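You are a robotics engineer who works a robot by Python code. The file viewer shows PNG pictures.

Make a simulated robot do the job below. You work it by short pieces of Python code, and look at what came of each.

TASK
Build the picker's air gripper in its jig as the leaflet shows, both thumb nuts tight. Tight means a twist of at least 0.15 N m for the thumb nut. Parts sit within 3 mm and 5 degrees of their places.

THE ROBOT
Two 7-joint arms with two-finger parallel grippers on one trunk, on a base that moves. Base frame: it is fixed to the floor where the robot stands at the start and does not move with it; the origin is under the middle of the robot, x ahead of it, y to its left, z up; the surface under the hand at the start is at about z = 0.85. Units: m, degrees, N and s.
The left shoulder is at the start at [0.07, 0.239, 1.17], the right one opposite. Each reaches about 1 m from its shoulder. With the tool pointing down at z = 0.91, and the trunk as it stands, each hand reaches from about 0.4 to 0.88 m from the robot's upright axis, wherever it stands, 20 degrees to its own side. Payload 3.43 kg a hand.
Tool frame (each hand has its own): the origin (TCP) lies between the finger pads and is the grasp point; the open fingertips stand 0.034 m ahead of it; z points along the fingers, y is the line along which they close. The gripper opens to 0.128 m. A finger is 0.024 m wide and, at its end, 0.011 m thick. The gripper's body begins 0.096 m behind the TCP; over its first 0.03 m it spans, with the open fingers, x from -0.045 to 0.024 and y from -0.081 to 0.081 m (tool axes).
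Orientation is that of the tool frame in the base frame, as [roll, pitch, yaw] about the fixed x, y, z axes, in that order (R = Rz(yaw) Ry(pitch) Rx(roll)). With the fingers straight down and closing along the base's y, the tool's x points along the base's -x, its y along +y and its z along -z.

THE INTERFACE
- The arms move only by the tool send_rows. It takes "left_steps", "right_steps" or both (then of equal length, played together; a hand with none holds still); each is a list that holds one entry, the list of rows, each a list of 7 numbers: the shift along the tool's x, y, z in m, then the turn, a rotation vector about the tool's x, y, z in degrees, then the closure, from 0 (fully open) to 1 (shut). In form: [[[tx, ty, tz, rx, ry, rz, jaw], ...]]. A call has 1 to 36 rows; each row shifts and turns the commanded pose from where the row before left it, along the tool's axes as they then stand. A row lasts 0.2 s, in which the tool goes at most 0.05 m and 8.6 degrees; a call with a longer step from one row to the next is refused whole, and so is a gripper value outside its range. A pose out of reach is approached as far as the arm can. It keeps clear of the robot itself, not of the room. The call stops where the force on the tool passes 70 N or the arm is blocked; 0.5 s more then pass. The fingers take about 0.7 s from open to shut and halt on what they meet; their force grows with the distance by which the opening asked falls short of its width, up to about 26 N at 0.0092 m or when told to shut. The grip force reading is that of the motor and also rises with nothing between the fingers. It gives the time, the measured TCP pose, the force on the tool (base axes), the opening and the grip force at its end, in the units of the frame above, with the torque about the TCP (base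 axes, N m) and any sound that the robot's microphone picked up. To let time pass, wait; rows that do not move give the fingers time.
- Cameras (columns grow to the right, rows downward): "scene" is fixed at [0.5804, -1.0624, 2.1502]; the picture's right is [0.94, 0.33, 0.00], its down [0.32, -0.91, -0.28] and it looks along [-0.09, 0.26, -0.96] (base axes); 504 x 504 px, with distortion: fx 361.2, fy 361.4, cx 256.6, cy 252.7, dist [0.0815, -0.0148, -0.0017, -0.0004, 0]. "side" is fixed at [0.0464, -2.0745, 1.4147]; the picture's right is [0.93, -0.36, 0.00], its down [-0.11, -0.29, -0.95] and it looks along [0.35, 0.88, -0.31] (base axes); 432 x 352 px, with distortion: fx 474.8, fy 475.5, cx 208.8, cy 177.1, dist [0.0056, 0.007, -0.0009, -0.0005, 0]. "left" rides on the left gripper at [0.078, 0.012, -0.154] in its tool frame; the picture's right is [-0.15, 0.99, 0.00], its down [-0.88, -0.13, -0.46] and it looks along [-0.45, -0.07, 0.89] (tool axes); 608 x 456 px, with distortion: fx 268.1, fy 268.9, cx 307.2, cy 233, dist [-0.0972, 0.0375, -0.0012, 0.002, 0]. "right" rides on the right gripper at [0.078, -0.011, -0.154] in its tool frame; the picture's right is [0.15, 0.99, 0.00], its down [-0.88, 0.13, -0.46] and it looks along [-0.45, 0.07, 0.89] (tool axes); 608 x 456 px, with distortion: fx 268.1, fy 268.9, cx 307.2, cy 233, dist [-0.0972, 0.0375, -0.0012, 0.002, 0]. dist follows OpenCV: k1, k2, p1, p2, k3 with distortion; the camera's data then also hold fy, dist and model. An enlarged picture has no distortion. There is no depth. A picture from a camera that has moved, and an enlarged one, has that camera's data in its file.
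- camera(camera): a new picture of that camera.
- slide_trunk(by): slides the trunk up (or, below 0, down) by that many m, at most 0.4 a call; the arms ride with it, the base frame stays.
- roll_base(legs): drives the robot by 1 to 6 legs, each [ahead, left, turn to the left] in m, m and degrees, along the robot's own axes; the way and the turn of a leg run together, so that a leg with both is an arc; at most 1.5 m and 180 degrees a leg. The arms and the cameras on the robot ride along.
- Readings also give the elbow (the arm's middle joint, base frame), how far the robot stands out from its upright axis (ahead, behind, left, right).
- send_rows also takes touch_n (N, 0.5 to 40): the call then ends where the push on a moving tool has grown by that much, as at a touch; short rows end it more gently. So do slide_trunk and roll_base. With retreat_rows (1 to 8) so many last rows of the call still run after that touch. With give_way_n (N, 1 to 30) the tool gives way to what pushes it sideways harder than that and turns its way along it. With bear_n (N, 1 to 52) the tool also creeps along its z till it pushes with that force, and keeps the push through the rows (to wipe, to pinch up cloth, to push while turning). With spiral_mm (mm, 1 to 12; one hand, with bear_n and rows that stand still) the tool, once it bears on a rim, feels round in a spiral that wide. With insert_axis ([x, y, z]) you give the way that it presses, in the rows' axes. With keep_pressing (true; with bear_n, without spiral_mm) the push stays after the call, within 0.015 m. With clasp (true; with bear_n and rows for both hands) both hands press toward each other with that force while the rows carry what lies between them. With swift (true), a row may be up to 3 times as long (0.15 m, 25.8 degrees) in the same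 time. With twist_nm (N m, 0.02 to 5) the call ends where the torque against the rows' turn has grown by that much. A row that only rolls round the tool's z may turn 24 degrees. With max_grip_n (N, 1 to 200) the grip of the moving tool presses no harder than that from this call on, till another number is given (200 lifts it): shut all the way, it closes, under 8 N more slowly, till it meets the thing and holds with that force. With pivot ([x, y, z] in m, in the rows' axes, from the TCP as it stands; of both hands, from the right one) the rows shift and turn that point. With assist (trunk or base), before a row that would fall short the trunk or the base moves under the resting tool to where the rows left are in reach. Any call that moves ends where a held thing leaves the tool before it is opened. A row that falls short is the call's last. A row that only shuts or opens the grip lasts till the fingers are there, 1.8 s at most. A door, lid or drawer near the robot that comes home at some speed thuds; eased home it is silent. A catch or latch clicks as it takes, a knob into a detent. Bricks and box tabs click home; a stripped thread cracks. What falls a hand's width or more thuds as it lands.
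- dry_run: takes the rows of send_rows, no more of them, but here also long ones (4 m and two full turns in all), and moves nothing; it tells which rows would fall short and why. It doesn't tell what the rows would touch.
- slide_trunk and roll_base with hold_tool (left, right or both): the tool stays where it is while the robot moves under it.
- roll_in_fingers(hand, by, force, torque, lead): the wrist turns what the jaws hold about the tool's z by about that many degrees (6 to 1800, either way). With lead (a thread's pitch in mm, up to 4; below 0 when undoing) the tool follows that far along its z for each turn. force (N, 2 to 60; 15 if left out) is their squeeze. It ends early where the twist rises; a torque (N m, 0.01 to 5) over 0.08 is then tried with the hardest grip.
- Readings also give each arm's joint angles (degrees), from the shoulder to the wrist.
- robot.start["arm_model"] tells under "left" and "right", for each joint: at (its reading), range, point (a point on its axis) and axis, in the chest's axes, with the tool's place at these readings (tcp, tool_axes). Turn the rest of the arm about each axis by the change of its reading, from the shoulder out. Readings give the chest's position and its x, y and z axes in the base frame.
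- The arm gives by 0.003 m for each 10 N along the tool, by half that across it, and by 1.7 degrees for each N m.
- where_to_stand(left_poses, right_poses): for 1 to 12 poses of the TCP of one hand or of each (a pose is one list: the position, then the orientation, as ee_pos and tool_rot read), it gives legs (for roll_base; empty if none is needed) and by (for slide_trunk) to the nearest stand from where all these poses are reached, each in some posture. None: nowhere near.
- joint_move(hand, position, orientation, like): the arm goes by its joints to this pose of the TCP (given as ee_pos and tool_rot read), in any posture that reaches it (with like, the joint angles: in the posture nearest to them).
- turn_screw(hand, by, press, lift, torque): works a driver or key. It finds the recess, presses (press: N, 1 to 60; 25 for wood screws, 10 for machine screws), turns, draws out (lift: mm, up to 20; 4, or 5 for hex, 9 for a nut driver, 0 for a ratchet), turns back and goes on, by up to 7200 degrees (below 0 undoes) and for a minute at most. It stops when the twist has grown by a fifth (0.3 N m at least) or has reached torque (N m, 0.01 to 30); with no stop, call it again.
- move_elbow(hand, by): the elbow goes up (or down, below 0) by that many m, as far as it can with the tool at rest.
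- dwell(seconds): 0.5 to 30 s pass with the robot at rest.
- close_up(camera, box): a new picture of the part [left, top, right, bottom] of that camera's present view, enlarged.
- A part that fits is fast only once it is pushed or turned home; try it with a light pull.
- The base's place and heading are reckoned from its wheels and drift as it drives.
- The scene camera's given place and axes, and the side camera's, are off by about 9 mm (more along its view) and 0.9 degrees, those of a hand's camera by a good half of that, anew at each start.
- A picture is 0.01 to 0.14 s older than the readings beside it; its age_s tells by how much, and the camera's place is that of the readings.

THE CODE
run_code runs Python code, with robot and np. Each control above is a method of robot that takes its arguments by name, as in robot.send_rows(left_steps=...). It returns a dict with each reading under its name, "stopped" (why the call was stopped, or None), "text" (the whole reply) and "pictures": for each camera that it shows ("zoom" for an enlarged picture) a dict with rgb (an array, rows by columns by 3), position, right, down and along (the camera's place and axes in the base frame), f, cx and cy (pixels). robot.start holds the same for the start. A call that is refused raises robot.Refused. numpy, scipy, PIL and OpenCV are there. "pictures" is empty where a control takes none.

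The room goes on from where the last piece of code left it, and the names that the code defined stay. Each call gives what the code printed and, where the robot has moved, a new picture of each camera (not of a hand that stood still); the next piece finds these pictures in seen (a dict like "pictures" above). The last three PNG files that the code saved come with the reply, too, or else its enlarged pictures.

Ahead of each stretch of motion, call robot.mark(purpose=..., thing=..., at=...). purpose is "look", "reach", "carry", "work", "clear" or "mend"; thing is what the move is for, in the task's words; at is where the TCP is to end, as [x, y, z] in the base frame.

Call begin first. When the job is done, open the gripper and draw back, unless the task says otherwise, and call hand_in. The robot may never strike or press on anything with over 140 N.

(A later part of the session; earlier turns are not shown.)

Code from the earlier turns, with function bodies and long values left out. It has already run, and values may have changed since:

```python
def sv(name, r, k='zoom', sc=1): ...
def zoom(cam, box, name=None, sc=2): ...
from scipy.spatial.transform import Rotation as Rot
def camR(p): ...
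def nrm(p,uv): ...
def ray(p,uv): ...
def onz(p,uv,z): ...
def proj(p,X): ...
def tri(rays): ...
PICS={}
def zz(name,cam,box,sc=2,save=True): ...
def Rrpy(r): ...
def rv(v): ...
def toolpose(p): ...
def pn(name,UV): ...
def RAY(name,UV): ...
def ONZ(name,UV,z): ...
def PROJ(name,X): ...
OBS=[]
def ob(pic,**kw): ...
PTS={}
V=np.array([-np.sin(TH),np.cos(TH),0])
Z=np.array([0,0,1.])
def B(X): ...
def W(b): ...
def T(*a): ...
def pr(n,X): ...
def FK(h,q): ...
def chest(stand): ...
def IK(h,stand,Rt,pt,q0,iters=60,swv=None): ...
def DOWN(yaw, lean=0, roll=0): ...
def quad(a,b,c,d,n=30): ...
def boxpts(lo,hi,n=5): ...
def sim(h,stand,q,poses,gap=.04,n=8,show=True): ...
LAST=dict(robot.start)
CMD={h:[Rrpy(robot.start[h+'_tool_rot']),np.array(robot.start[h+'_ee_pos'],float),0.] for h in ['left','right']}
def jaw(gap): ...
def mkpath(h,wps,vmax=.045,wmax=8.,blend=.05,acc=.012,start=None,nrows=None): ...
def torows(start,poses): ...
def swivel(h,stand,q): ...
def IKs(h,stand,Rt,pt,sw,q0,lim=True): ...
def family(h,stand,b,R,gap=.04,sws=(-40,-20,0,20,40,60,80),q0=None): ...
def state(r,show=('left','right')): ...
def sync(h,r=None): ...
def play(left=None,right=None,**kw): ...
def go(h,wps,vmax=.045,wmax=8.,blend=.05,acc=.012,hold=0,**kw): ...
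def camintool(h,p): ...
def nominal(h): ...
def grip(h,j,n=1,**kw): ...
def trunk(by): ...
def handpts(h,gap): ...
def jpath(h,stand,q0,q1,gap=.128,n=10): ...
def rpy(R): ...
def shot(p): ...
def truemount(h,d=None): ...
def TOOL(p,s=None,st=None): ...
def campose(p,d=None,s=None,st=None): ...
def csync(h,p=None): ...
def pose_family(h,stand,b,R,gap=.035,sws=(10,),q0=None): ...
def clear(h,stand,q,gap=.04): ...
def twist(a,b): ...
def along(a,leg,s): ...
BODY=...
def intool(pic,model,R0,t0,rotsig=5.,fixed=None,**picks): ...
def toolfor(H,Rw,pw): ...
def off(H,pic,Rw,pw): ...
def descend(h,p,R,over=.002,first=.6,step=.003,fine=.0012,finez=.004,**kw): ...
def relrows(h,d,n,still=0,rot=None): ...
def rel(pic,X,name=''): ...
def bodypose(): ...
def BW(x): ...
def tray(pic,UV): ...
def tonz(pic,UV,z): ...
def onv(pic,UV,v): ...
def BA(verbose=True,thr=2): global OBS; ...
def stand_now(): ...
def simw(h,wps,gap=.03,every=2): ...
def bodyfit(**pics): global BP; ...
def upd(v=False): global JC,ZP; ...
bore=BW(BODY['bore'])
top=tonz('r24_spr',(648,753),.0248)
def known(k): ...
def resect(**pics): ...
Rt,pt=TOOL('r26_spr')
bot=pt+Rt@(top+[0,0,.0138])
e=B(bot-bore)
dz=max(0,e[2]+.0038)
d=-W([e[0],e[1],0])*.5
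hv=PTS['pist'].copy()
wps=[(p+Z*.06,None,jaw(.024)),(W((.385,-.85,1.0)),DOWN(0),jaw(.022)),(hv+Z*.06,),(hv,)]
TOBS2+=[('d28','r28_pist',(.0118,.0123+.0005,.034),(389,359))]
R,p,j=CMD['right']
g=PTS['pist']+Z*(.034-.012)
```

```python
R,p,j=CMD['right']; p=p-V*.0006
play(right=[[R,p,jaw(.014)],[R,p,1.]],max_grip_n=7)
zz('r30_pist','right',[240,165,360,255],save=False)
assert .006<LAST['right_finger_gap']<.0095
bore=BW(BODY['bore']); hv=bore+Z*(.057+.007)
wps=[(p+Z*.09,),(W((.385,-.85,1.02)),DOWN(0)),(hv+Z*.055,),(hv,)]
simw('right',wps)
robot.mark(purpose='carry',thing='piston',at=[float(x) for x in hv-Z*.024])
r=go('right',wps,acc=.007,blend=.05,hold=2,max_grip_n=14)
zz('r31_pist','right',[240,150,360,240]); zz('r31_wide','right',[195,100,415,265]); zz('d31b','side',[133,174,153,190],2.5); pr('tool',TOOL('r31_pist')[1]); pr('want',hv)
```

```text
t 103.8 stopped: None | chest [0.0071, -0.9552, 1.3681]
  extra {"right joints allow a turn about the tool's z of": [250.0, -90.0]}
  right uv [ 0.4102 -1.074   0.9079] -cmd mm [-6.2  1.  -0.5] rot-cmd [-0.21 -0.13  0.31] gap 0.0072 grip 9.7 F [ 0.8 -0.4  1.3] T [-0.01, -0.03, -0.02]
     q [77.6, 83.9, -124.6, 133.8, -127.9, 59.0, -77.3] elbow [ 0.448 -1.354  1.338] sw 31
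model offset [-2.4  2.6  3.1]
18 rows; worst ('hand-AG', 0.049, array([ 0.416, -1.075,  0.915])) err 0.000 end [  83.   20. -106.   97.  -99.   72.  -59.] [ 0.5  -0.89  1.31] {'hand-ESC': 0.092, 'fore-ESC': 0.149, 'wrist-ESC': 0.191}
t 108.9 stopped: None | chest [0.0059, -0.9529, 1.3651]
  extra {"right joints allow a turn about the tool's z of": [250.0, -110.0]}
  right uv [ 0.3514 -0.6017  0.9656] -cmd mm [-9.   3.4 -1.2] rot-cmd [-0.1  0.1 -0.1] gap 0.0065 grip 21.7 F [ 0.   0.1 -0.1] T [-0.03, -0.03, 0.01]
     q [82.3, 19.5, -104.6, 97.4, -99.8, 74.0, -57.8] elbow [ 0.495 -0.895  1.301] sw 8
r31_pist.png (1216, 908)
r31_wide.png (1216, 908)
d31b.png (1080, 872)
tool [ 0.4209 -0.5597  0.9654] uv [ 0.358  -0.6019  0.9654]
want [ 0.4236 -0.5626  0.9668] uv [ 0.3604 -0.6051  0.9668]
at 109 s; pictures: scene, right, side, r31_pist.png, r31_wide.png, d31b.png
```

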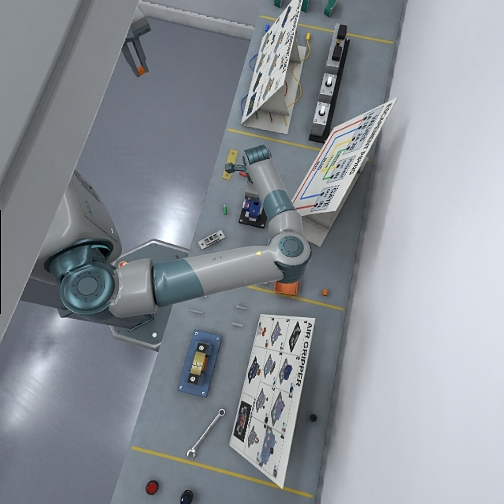

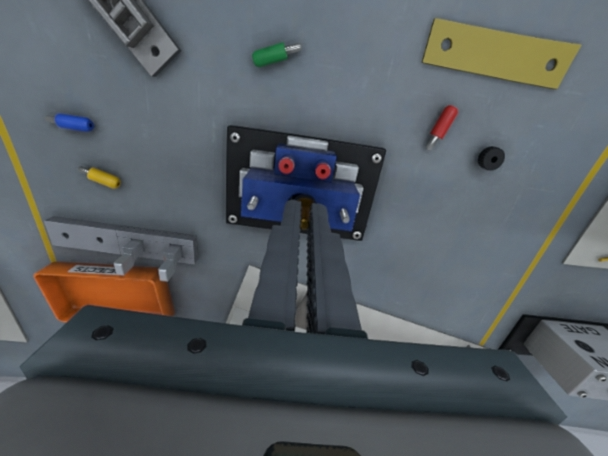

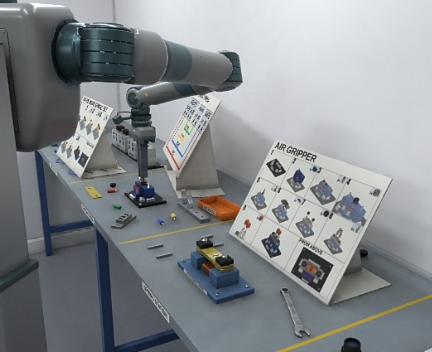

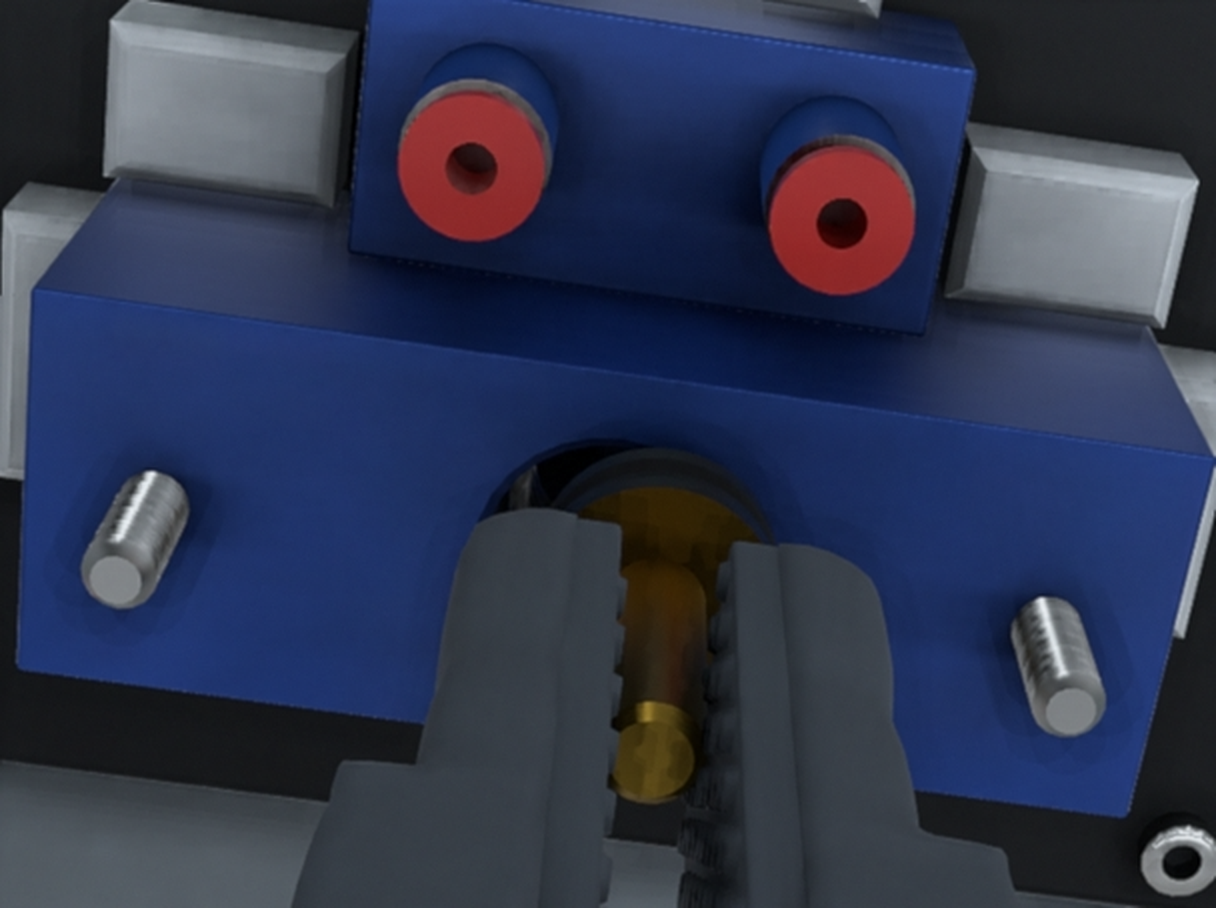

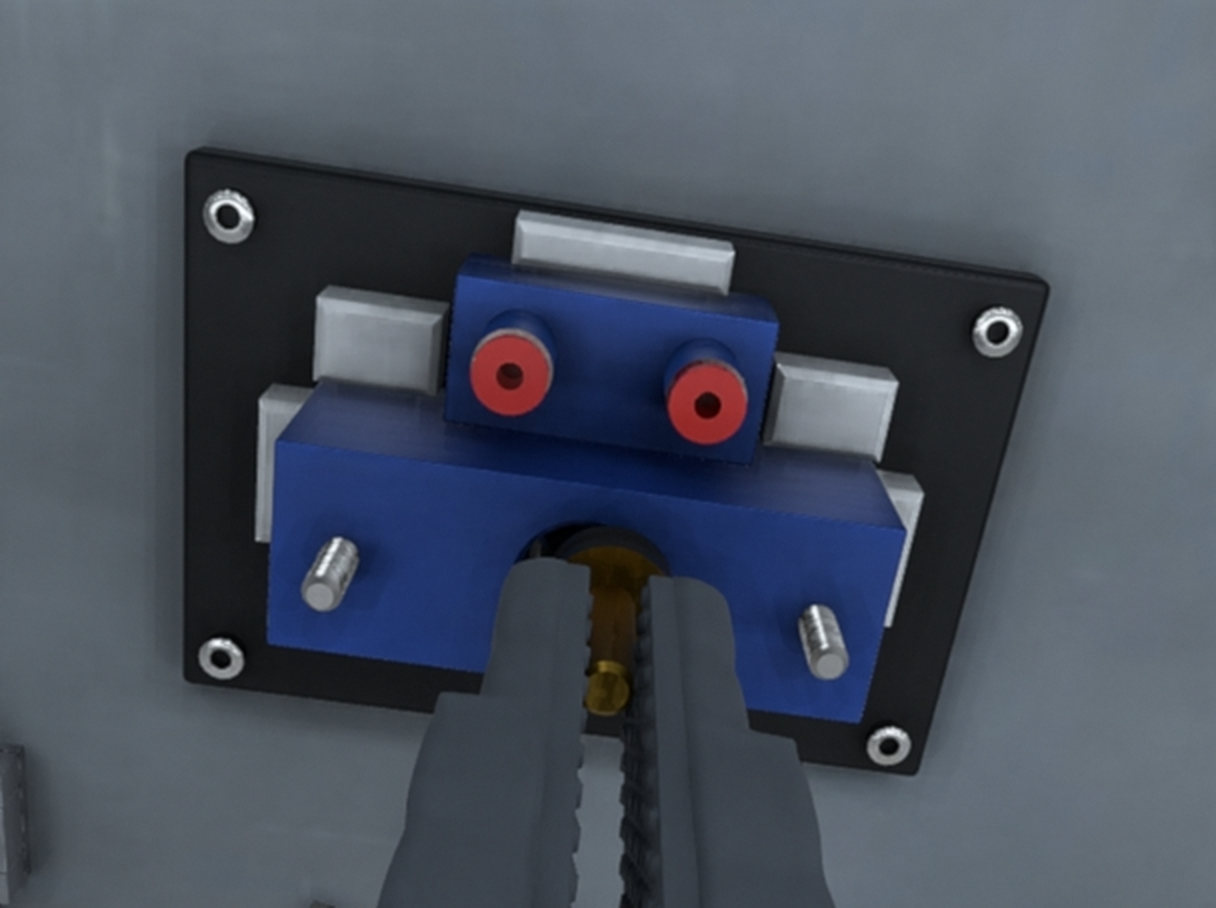

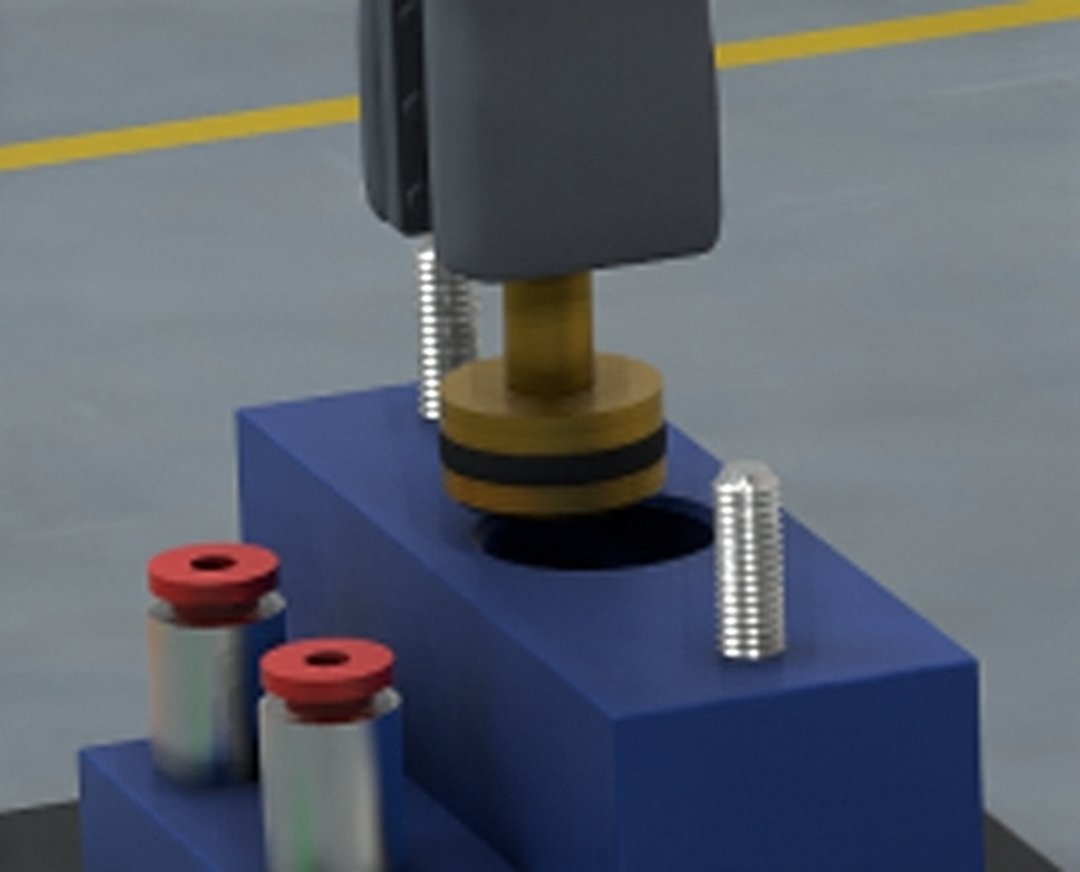

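View r31_pist.png

```text
The path r31_pist.png is not an absolute path, it should start with `/`. Maybe you meant /r31_pist.png?
```

```python
import inspect
resect(r31_pist=dict(stR=(115,580), stL=(1071,710), F_R=(471,168), F_L=(842,223), bTFR=(34,289), bTBR=(17,668), bTBL=(1128,817), bPL=(975,70), jBL=(1181,861)),
       r31_wide=dict(jFR=(229,216), jFL=(997,331), jBR=(221,658), jBL=(888,746), bTFL=(907,529)))
rel('r31_pist',BW((0,0,42.9)),'bore')
for z in (0.018,0.0205,0.023): print(z, tonz('r31_pist',(655,762),z)*1000)
Rt,pt=TOOL('r31_pist')
for nm,uv in dict(htop=(552,386),hbot=(554,480),bore=(597,532)).items():
    print(nm, B(onv('d31b',uv,-0.603))*1000)
print(B(BW((0,0,42.9)))*1000, PROJ('d31b',BW((0,0,42.9))))
for n in ['r31_pist','r31_wide','d31b']: sv(n+'.png',PICS[n],sc=PICS[n]['sc'])
import os; print(os.getcwd())
```

```text
resect [ 0.3  1.3 -1.7] [-0.3   0.02 -0.06] rms 0.84 max 2.4
bore minus tool, uv mm [  2.1   -4.49 -60.93] tool tilt [-0.38  0.1  -0.28]
0.018 [ 0.8269  0.1448 18.    ]
0.0205 [-0.3765  0.2934 20.5   ]
0.023 [-1.5799  0.4421 23.    ]
htop [ 357.5195 -603.      916.3054]
hbot [ 357.3183 -603.      907.5223]
bore [ 361.1434 -603.      902.0379]
[ 360.3724 -605.0514  902.7893] [596.6431 531.6733]
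r31_pist.png (1216, 908)
r31_wide.png (1216, 908)
d31b.png (1080, 872)
/workdir/runs/start0
at 109 s; pictures: r31_pist.png, r31_wide.png, d31b.png
```

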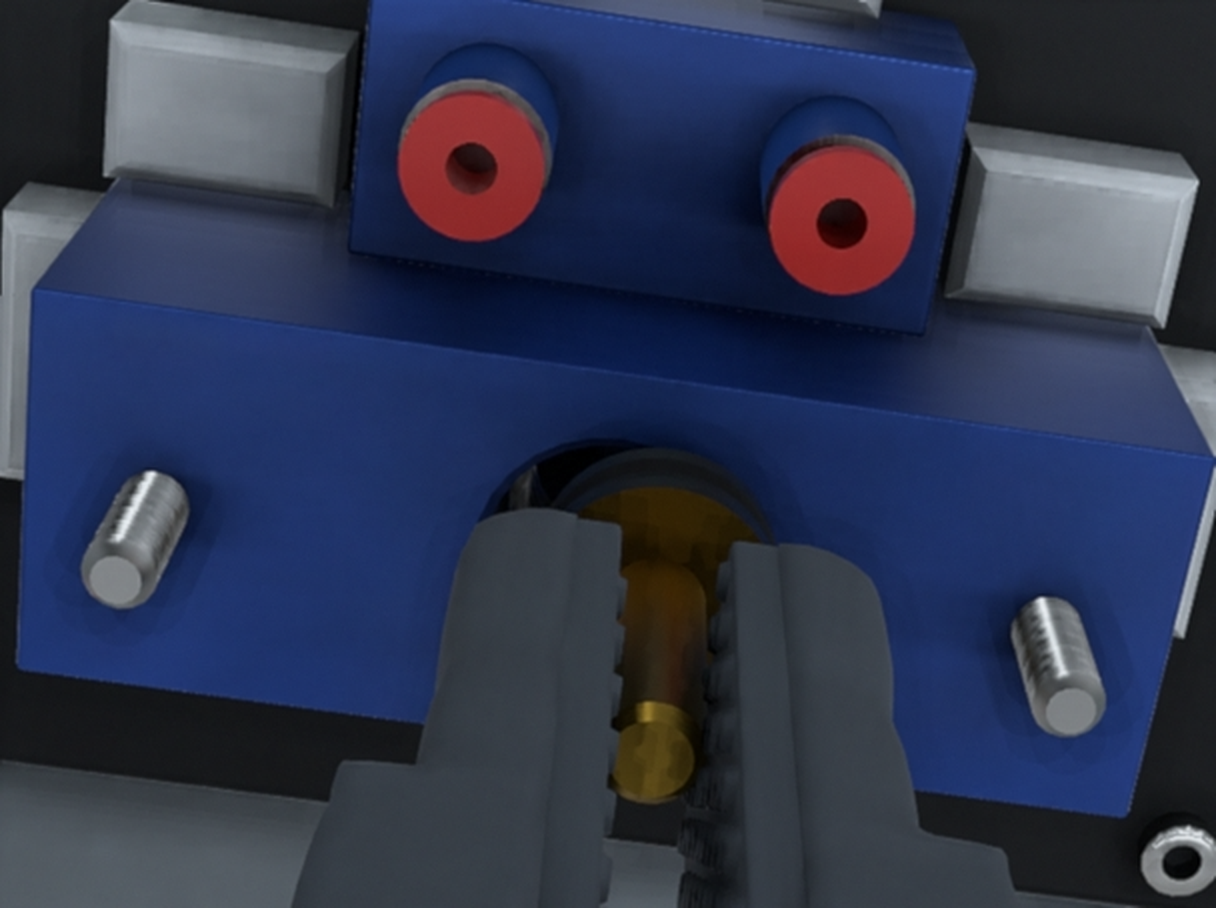

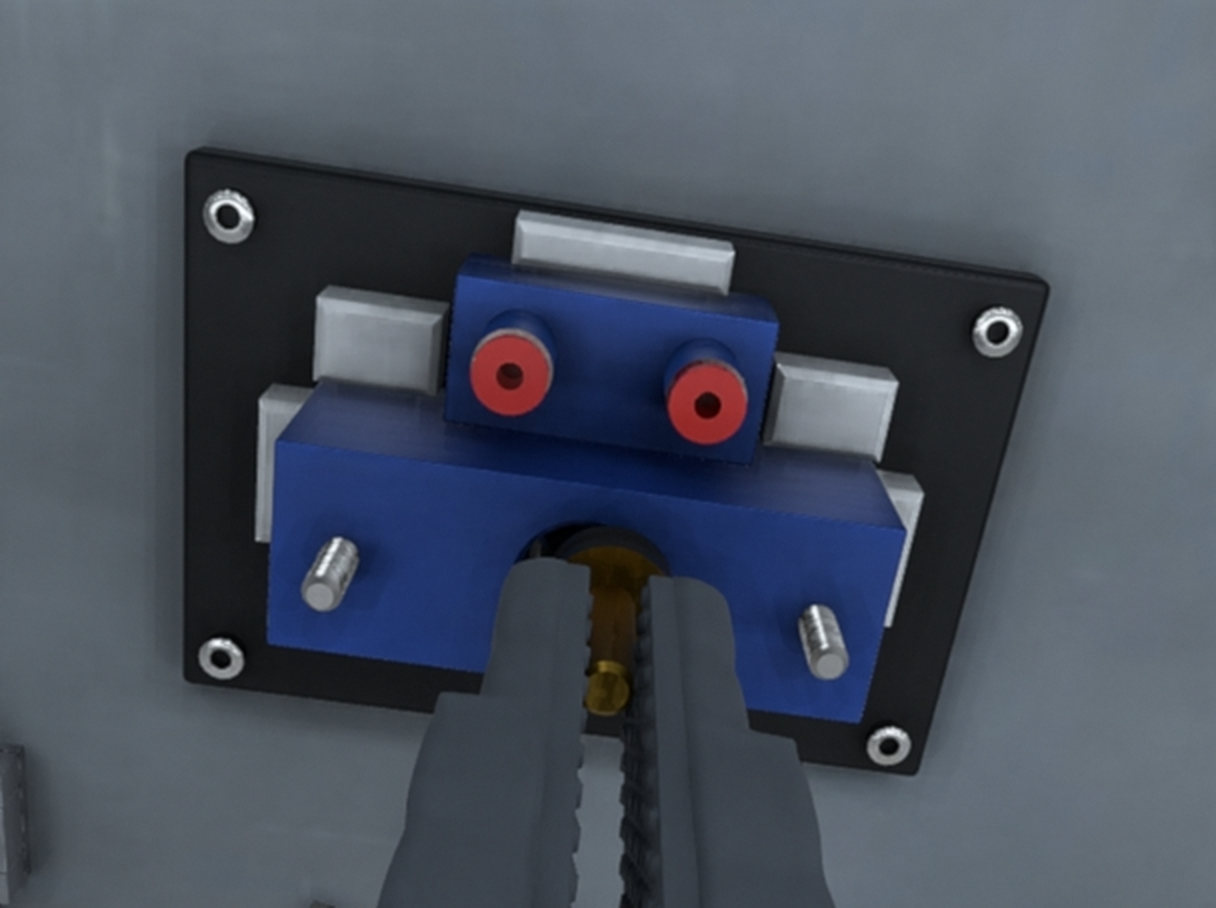

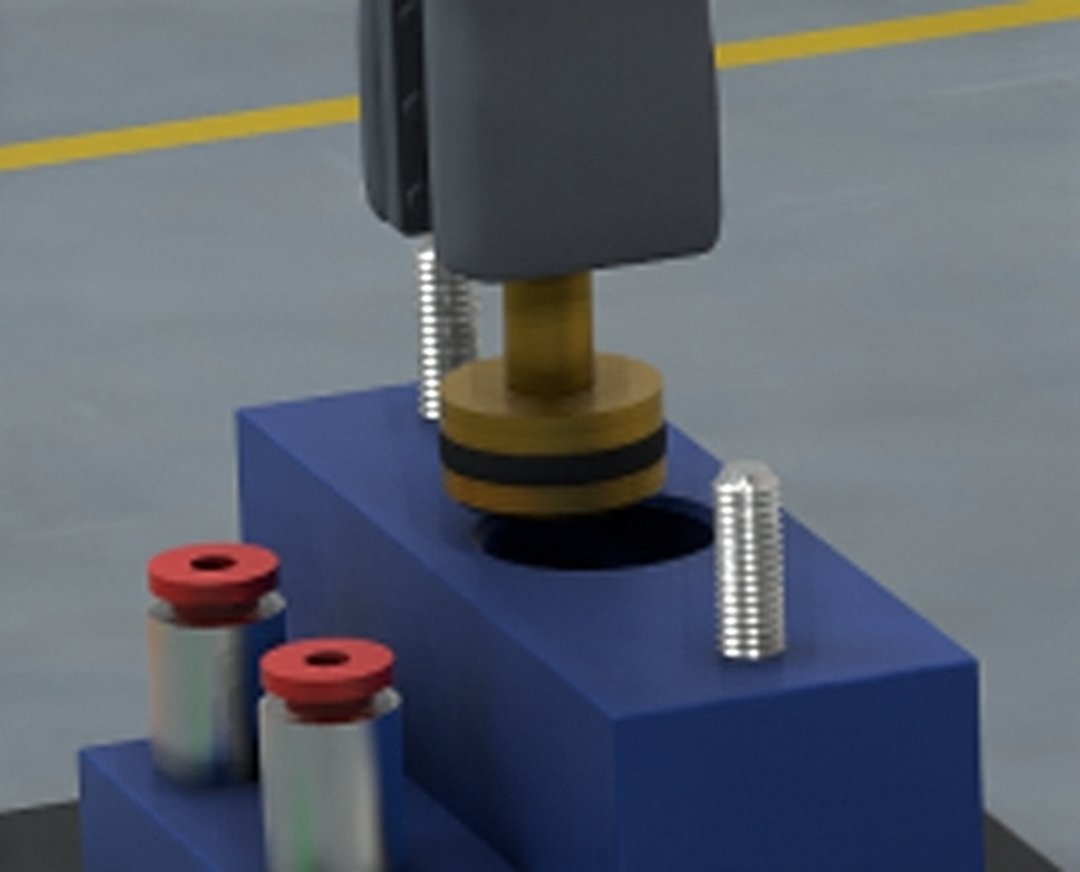

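```python
Rt,pt=csync('right','r31_pist')
tgt=BW((0,0,42.9))+W((-0.0002,-0.0002,0.057+0.002))
robot.mark(purpose='carry',thing='piston',at=[float(x) for x in tgt-Z*0.02])
R0,p0,j=CMD['right']
w=Rot.from_matrix(DOWN(0)@R0.T).as_rotvec()
rows=[[rv(w*f)@R0,p0+(tgt-p0)*f,j] for f in (.4,.8,1,1)]
r=play(right=rows)
zz('r32_pist','right',[240,150,360,240]); zz('d32','side',[133,174,153,190],sc=2.5)
```

```text
t 109.8 stopped: None | chest [0.0059, -0.953, 1.3651]
  extra {"right joints allow a turn about the tool's z of": [250.0, -110.0]}
  right uv [ 0.3545 -0.6062  0.9653] -cmd mm [-5.7 -1.   3.5] rot-cmd [0.3 0.2 0.5] gap 0.0065 grip 23.0 F [-0.2 -0.4  0.1] T [-0.04, -0.03, -0.01]
     q [82.3, 20.5, -104.7, 98.3, -100.2, 73.5, -58.4] elbow [ 0.496 -0.902  1.302] sw 8
r32_pist.png (1216, 908)
d32.png (1080, 872)
at 110 s; pictures: scene, right, side, r32_pist.png, d32.png
```

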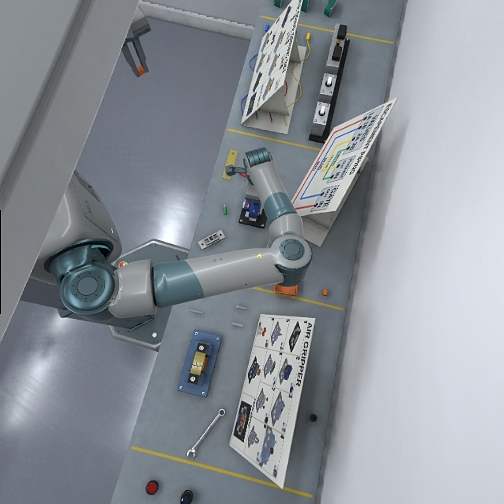

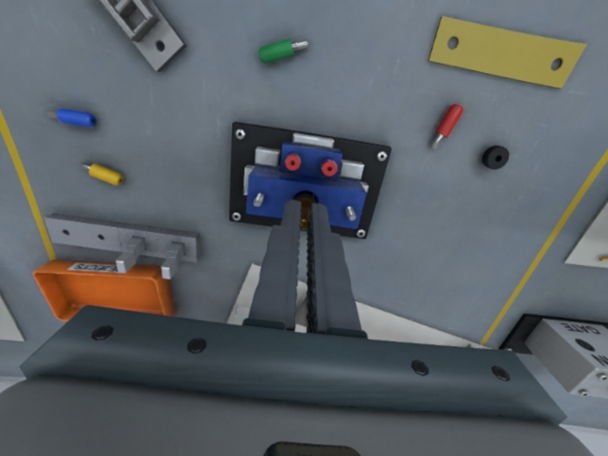

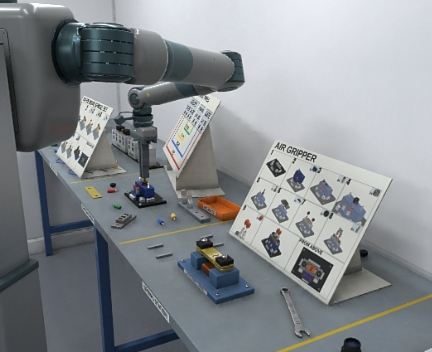

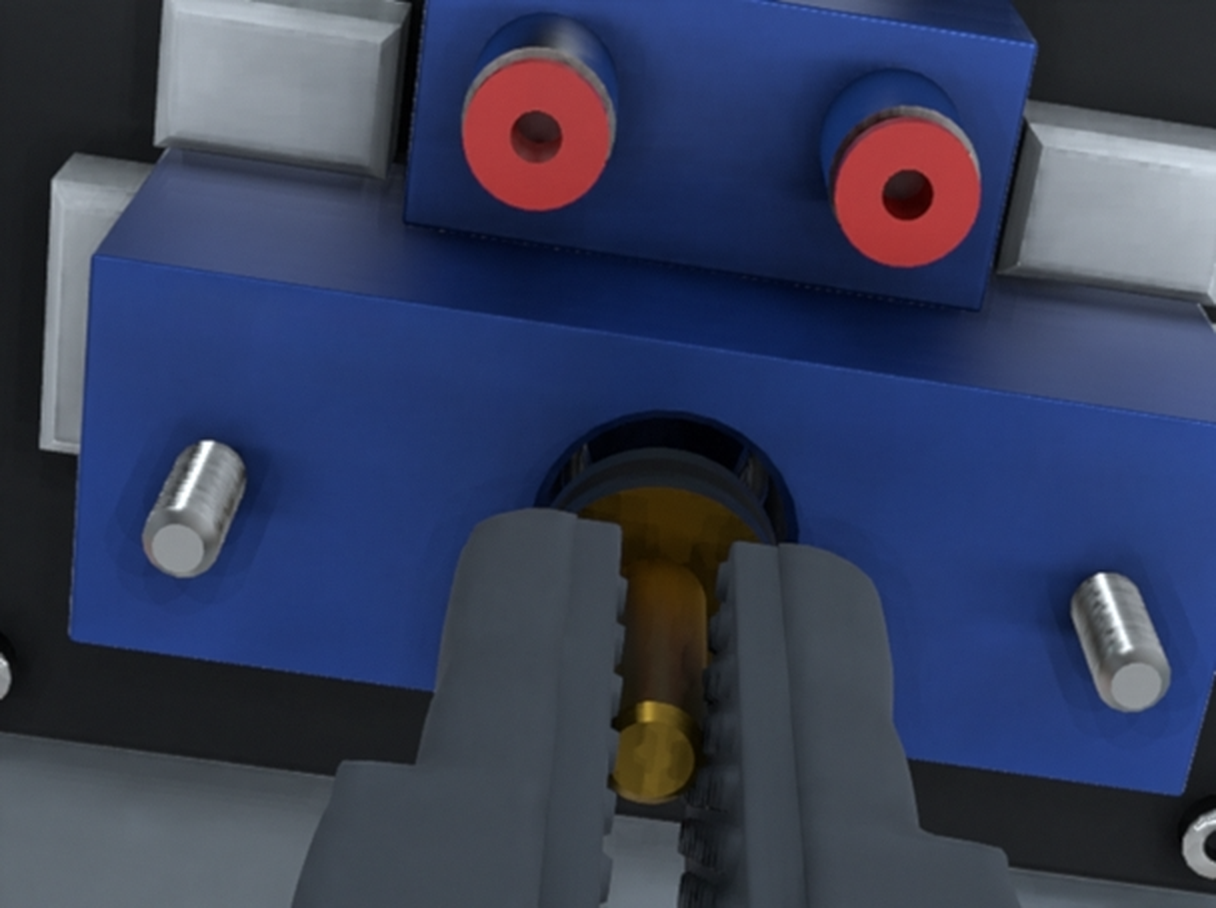

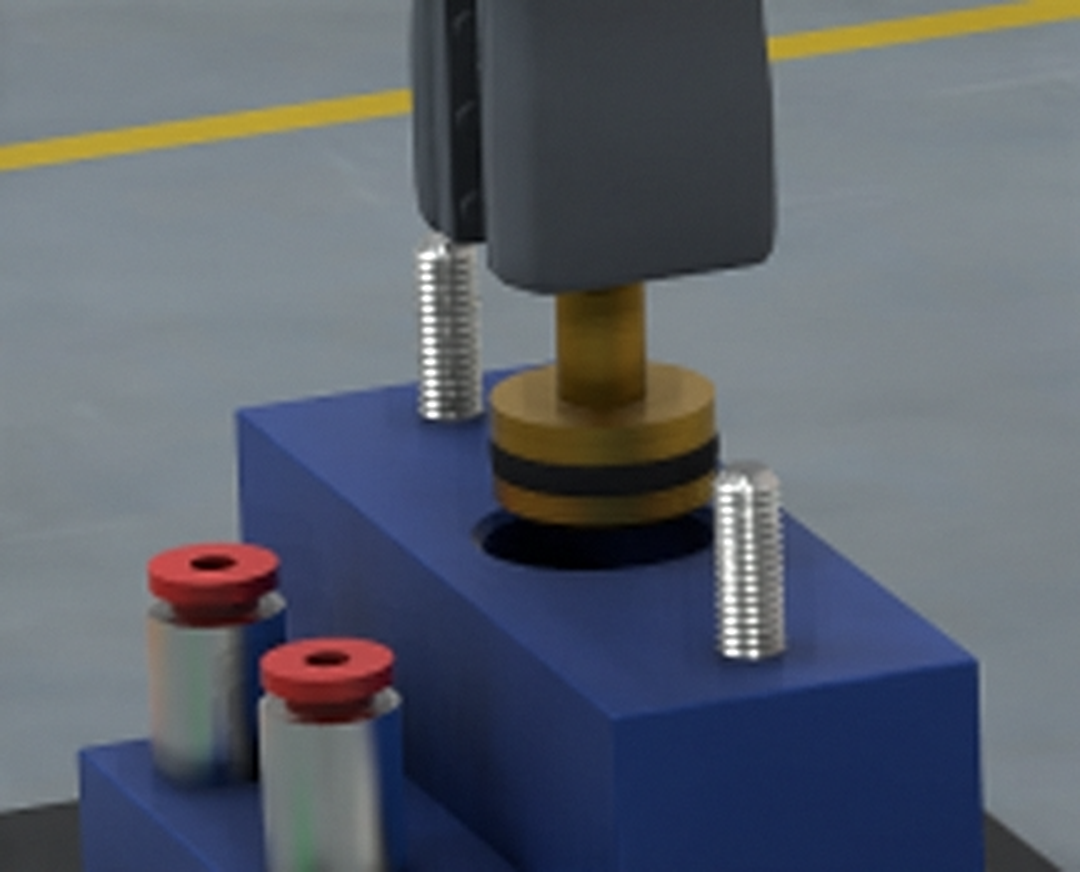

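```python
resect(r32_pist=dict(stR=(177,549), stL=(1136,686), F_R=(536,136), F_L=(907,194), bTFR=(93,255), bTBR=(69,639), bTBL=(1184,795), bPL=(1035,43)))
rel('r32_pist',BW((0,0,42.9)),'bore')
Rt,pt=csync('right','r32_pist')
d=W((-0.0005,0.0002,0))
rows=relrows('right',d-Z*0.003,2)
R0,p0,j=rows[-1]
zs=[.0015,.003,.005,.008,.011,.014,.016,.0175,.0185]
rows+=[[R0,p0-Z*z,j] for z in zs]
r=play(right=rows,touch_n=5)
print(r['text'][:500])
zz('r33_pist','right',[240,150,360,240]); zz('d33','side',[133,174,153,190],sc=2.5)
```

```text
resect [ 0.8  0.6 -1.1] [-0.04 -0.06  0.03] rms 0.71 max 1.9
bore minus tool, uv mm [ -1.18   0.71 -60.56] tool tilt [0.28 0.15 0.3 ]
t 112.6 stopped: stopped in row 11 (right hand): the force on the tool changed by as much as was asked; the commanded pose now lies on the row's line, as far along as the tool got | chest [0.0056, -0.9527, 1.3651]
  extra {"right joints allow a turn about the tool's z of": [250.0, -110.0], 'stopped in row 11 (right hand)': "the force on the tool changed by as much as was asked; the commanded pose now lies on the row's line, as far along as the tool got"}
  right uv [ 0.3553 -0.6073  0.9453] -cmd mm [-5.8 -1.8  3.4] rot-cmd [-0.08  0.06  0.2 ] gap 0.0065 grip 22.0 F [-1.6  1.7 -0.3] T [0.12, 0.08, 0.0]
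     q [80.7, 20.2, -105.3, 97.0, -101.6, 72.4, -58.7] elbow [ 0.491 -0.901  1.29 ] sw 8
time: 112.6
left_ee_pos: [-0.0262, -0.3929, 1.2072]
left_tool_rot: [180.0, -0.2, -35.2]
left_force: [0.8, -0.7, 0.7]
left_ft_torque: [0.01, 0.03, 0.01]
left_finger_gap: 0.0194
left_gripper_force: 6.0
left_joint angles: [98.3, 79.2, -83.8, 133.7, -79.0, 99.0, -27.9]
left_elbow: [-0.3608, -0.3866, 1.3858]
right_ee_pos: [0.4188, -0.5654, 0.9453]
right_tool_rot: [179.8, -0.2, -173.3]
right_force: [-1.8, 1.5, -0.3]
right_ft_torque: [0.12, 0.08, 0.0]
right_finger_gap: 0.0065
right_gripper_force: 22.0
right_joint angles: [80.7, 20.2, -105.3, 97.0, -101.6, 72.4, -58.7]
right_elbow: [0.5858, -0.8424, 1
time: 112.6
left_ee_pos: [-0.0262, -0.3929, 1.2072]
left_tool_rot: [180.0, -0.2, -35.2]
left_force: [0.8, -0.7, 0.7]
left_ft_torque: [0.01, 0.03, 0.01]
left_finger_gap: 0.0194
left_gripper_force: 6.0
left_joint angles: [98.3, 79.2, -83.8, 133.7, -79.0, 99.0, -27.9]
left_elbow: [-0.3608, -0.3866, 1.3858]
right_ee_pos: [0.4188, -0.5654, 0.9453]
right_tool_rot: [179.8, -0.2, -173.3]
right_force: [-1.8, 1.5, -0.3]
right_ft_torque: [0.12, 0.08, 0.0]
right_finger_gap: 0.0065
right_gripper_force: 22.0

r33_pist.png (1216, 908)
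d33.png (1080, 872)
at 113 s; pictures: scene, right, side, r33_pist.png, d33.png
```

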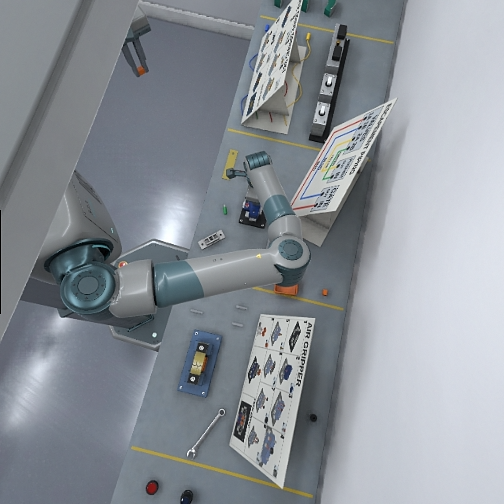

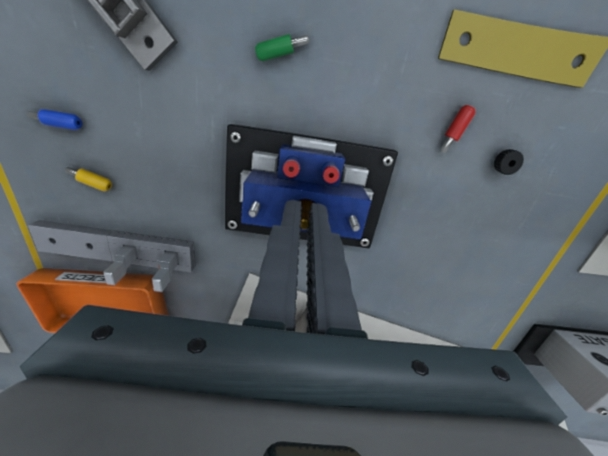

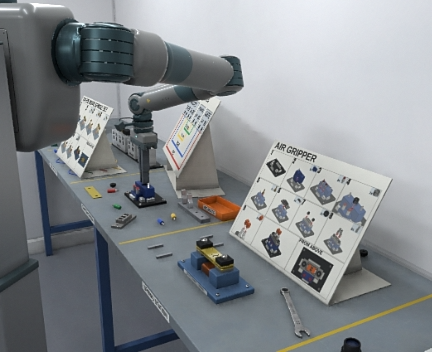

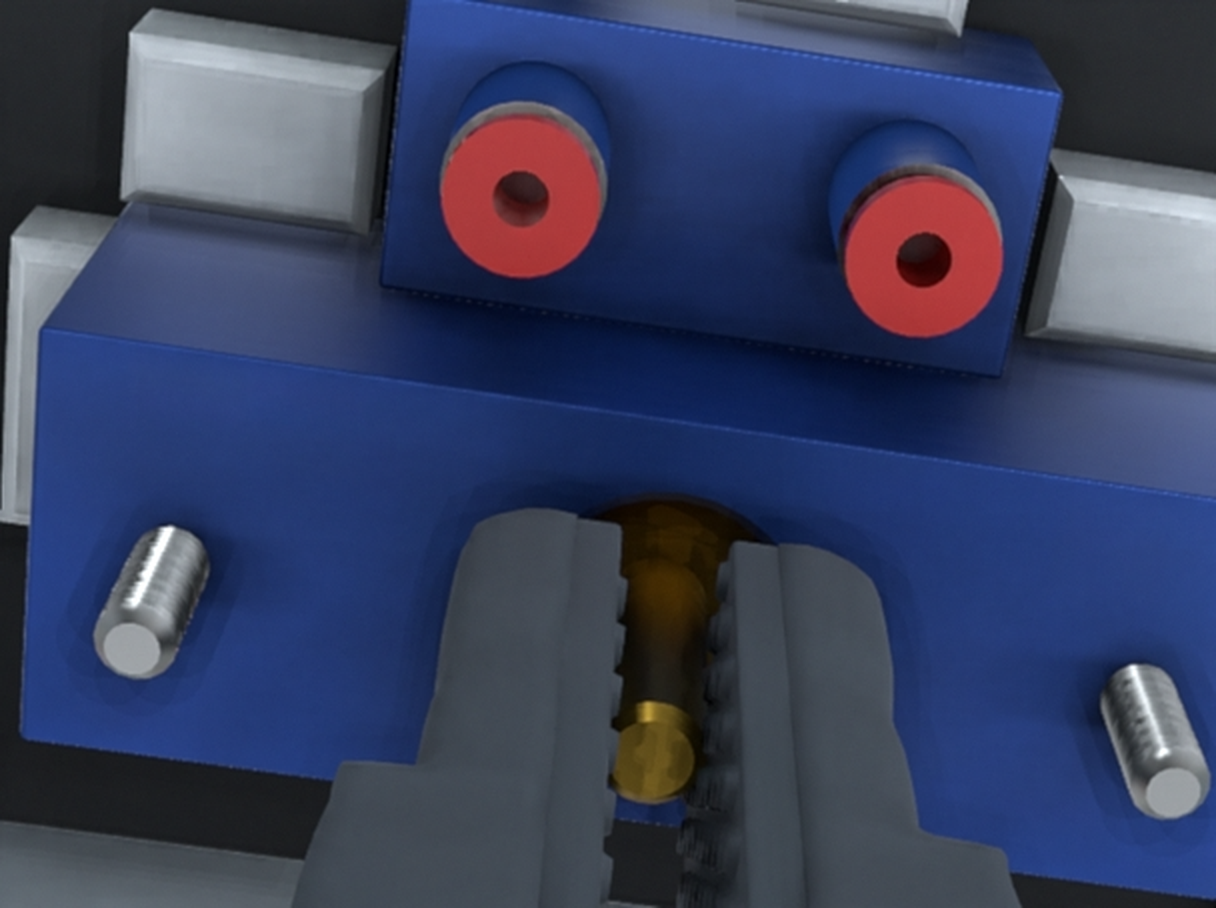

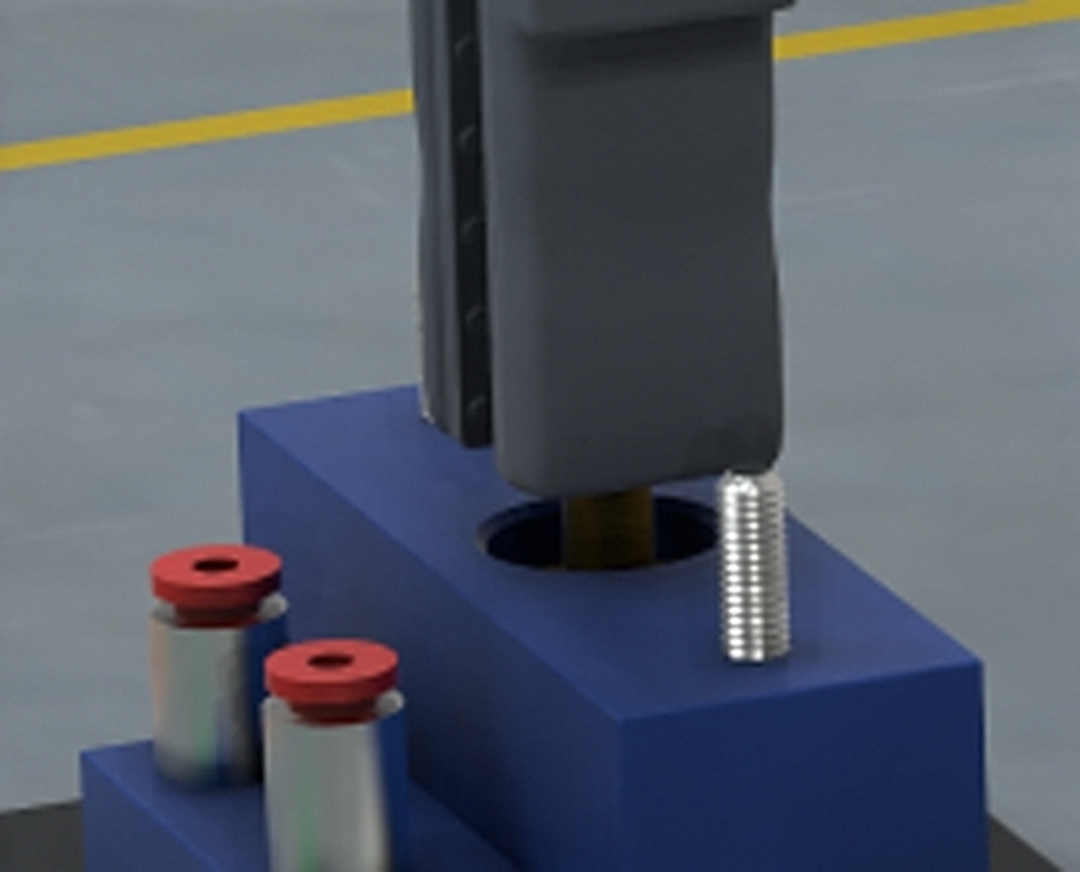

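```python
for k in ['cv1','cv2','cv3','cv4','cvL','cvR']: print(k,(B(PTS[k])*1000).round(1))
Rt,pt=csync('right','r33_pist')
CC=(PTS['cvL']+PTS['cvR'])/2
dd=B(PTS['cvL']-PTS['cvR']); print(np.degrees(np.arctan2(dd[1],dd[0])), np.linalg.norm(dd))
ycv=np.degrees(np.arctan2(dd[1],dd[0]))-90
wps=[(pt+Z*0.045,DOWN(0),jaw(.02)),(np.r_[CC[:2],0.985],DOWN(ycv),jaw(.115)),(np.r_[CC[:2],0.886],DOWN(ycv),jaw(.115))]
simw('right',wps,.115)
```

```text
cv1 [ 254.3 -723.8  857.2]
cv2 [ 277.5 -748.6  857. ]
cv3 [ 206.3 -815.1  857.2]
cv4 [ 183.4 -790.9  857.4]
cvL [ 257.8 -743.8  857.4]
cvR [ 202.3 -795.6  857.6]
43.06226594308987 0.0758962239456504
model offset [-3.7  3.3  5.9]
13 rows; worst ('hand-ESC', 0.089, array([ 0.361, -0.607,  0.952])) err 0.000 end [  68.   27. -111.  127. -125.   79.   16.] [ 0.5  -0.96  1.21] {'upper-AG': 0.101, 'fore-AG': 0.106, 'hand-ESC': 0.185}
at 113 s; pictures: none, as the robot has not moved
```

```python
robot.mark(purpose='clear',thing='piston',at=[float(x) for x in pt+Z*0.045])
r=grip('right',jaw(.02))
robot.mark(purpose='reach',thing='cover',at=[float(CC[0]),float(CC[1]),0.886])
wps=[(pt+Z*0.045,DOWN(0),jaw(.024)),(np.r_[CC[:2],0.985],DOWN(ycv),jaw(.115)),(np.r_[CC[:2],0.915],DOWN(ycv),jaw(.115))]
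r=go('right',wps,blend=.025,hold=1)
zz('r34_cov','right',[214,130,394,265]); zz('d34','side',[133,174,153,190],sc=2.5); zz('s34','scene',[232,190,272,230])
```

```text
t 113.3 stopped: None | chest [0.0059, -0.953, 1.3651]
  extra {"right joints allow a turn about the tool's z of": [250.0, -110.0]}
  right uv [ 0.3545 -0.6071  0.9466] -cmd mm [-6.5 -0.1  1.2] rot-cmd [ 0.04 -0.45  0.26] gap 0.0195 grip 0.0 F [ 0.3 -0.7 -0.7] T [-0.02, -0.01, 0.03]
     q [80.7, 20.1, -105.5, 97.3, -102.0, 72.6, -58.3] elbow [ 0.491 -0.901  1.29 ] sw 8
t 116.4 stopped: None | chest [0.0063, -0.9543, 1.3657]
  extra {"right joints allow a turn about the tool's z of": [180.0, -210.0]}
  right uv [ 0.2241 -0.7679  0.9143] -cmd mm [-6.   1.8 -0.7] rot-cmd [-0.02 -0.57  0.04] gap 0.1152 grip 0.1 F [ 0.2 -0.7  0.3] T [-0.01, 0.02, 0.0]
     q [69.6, 26.0, -108.9, 129.3, -122.6, 82.0, 17.8] elbow [ 0.498 -0.958  1.216] sw 2
r34_cov.png (1216, 908)
d34.png (1080, 872)
s34.png (1008, 1008)
at 116 s; pictures: scene, right, side, r34_cov.png, d34.png, s34.png
```

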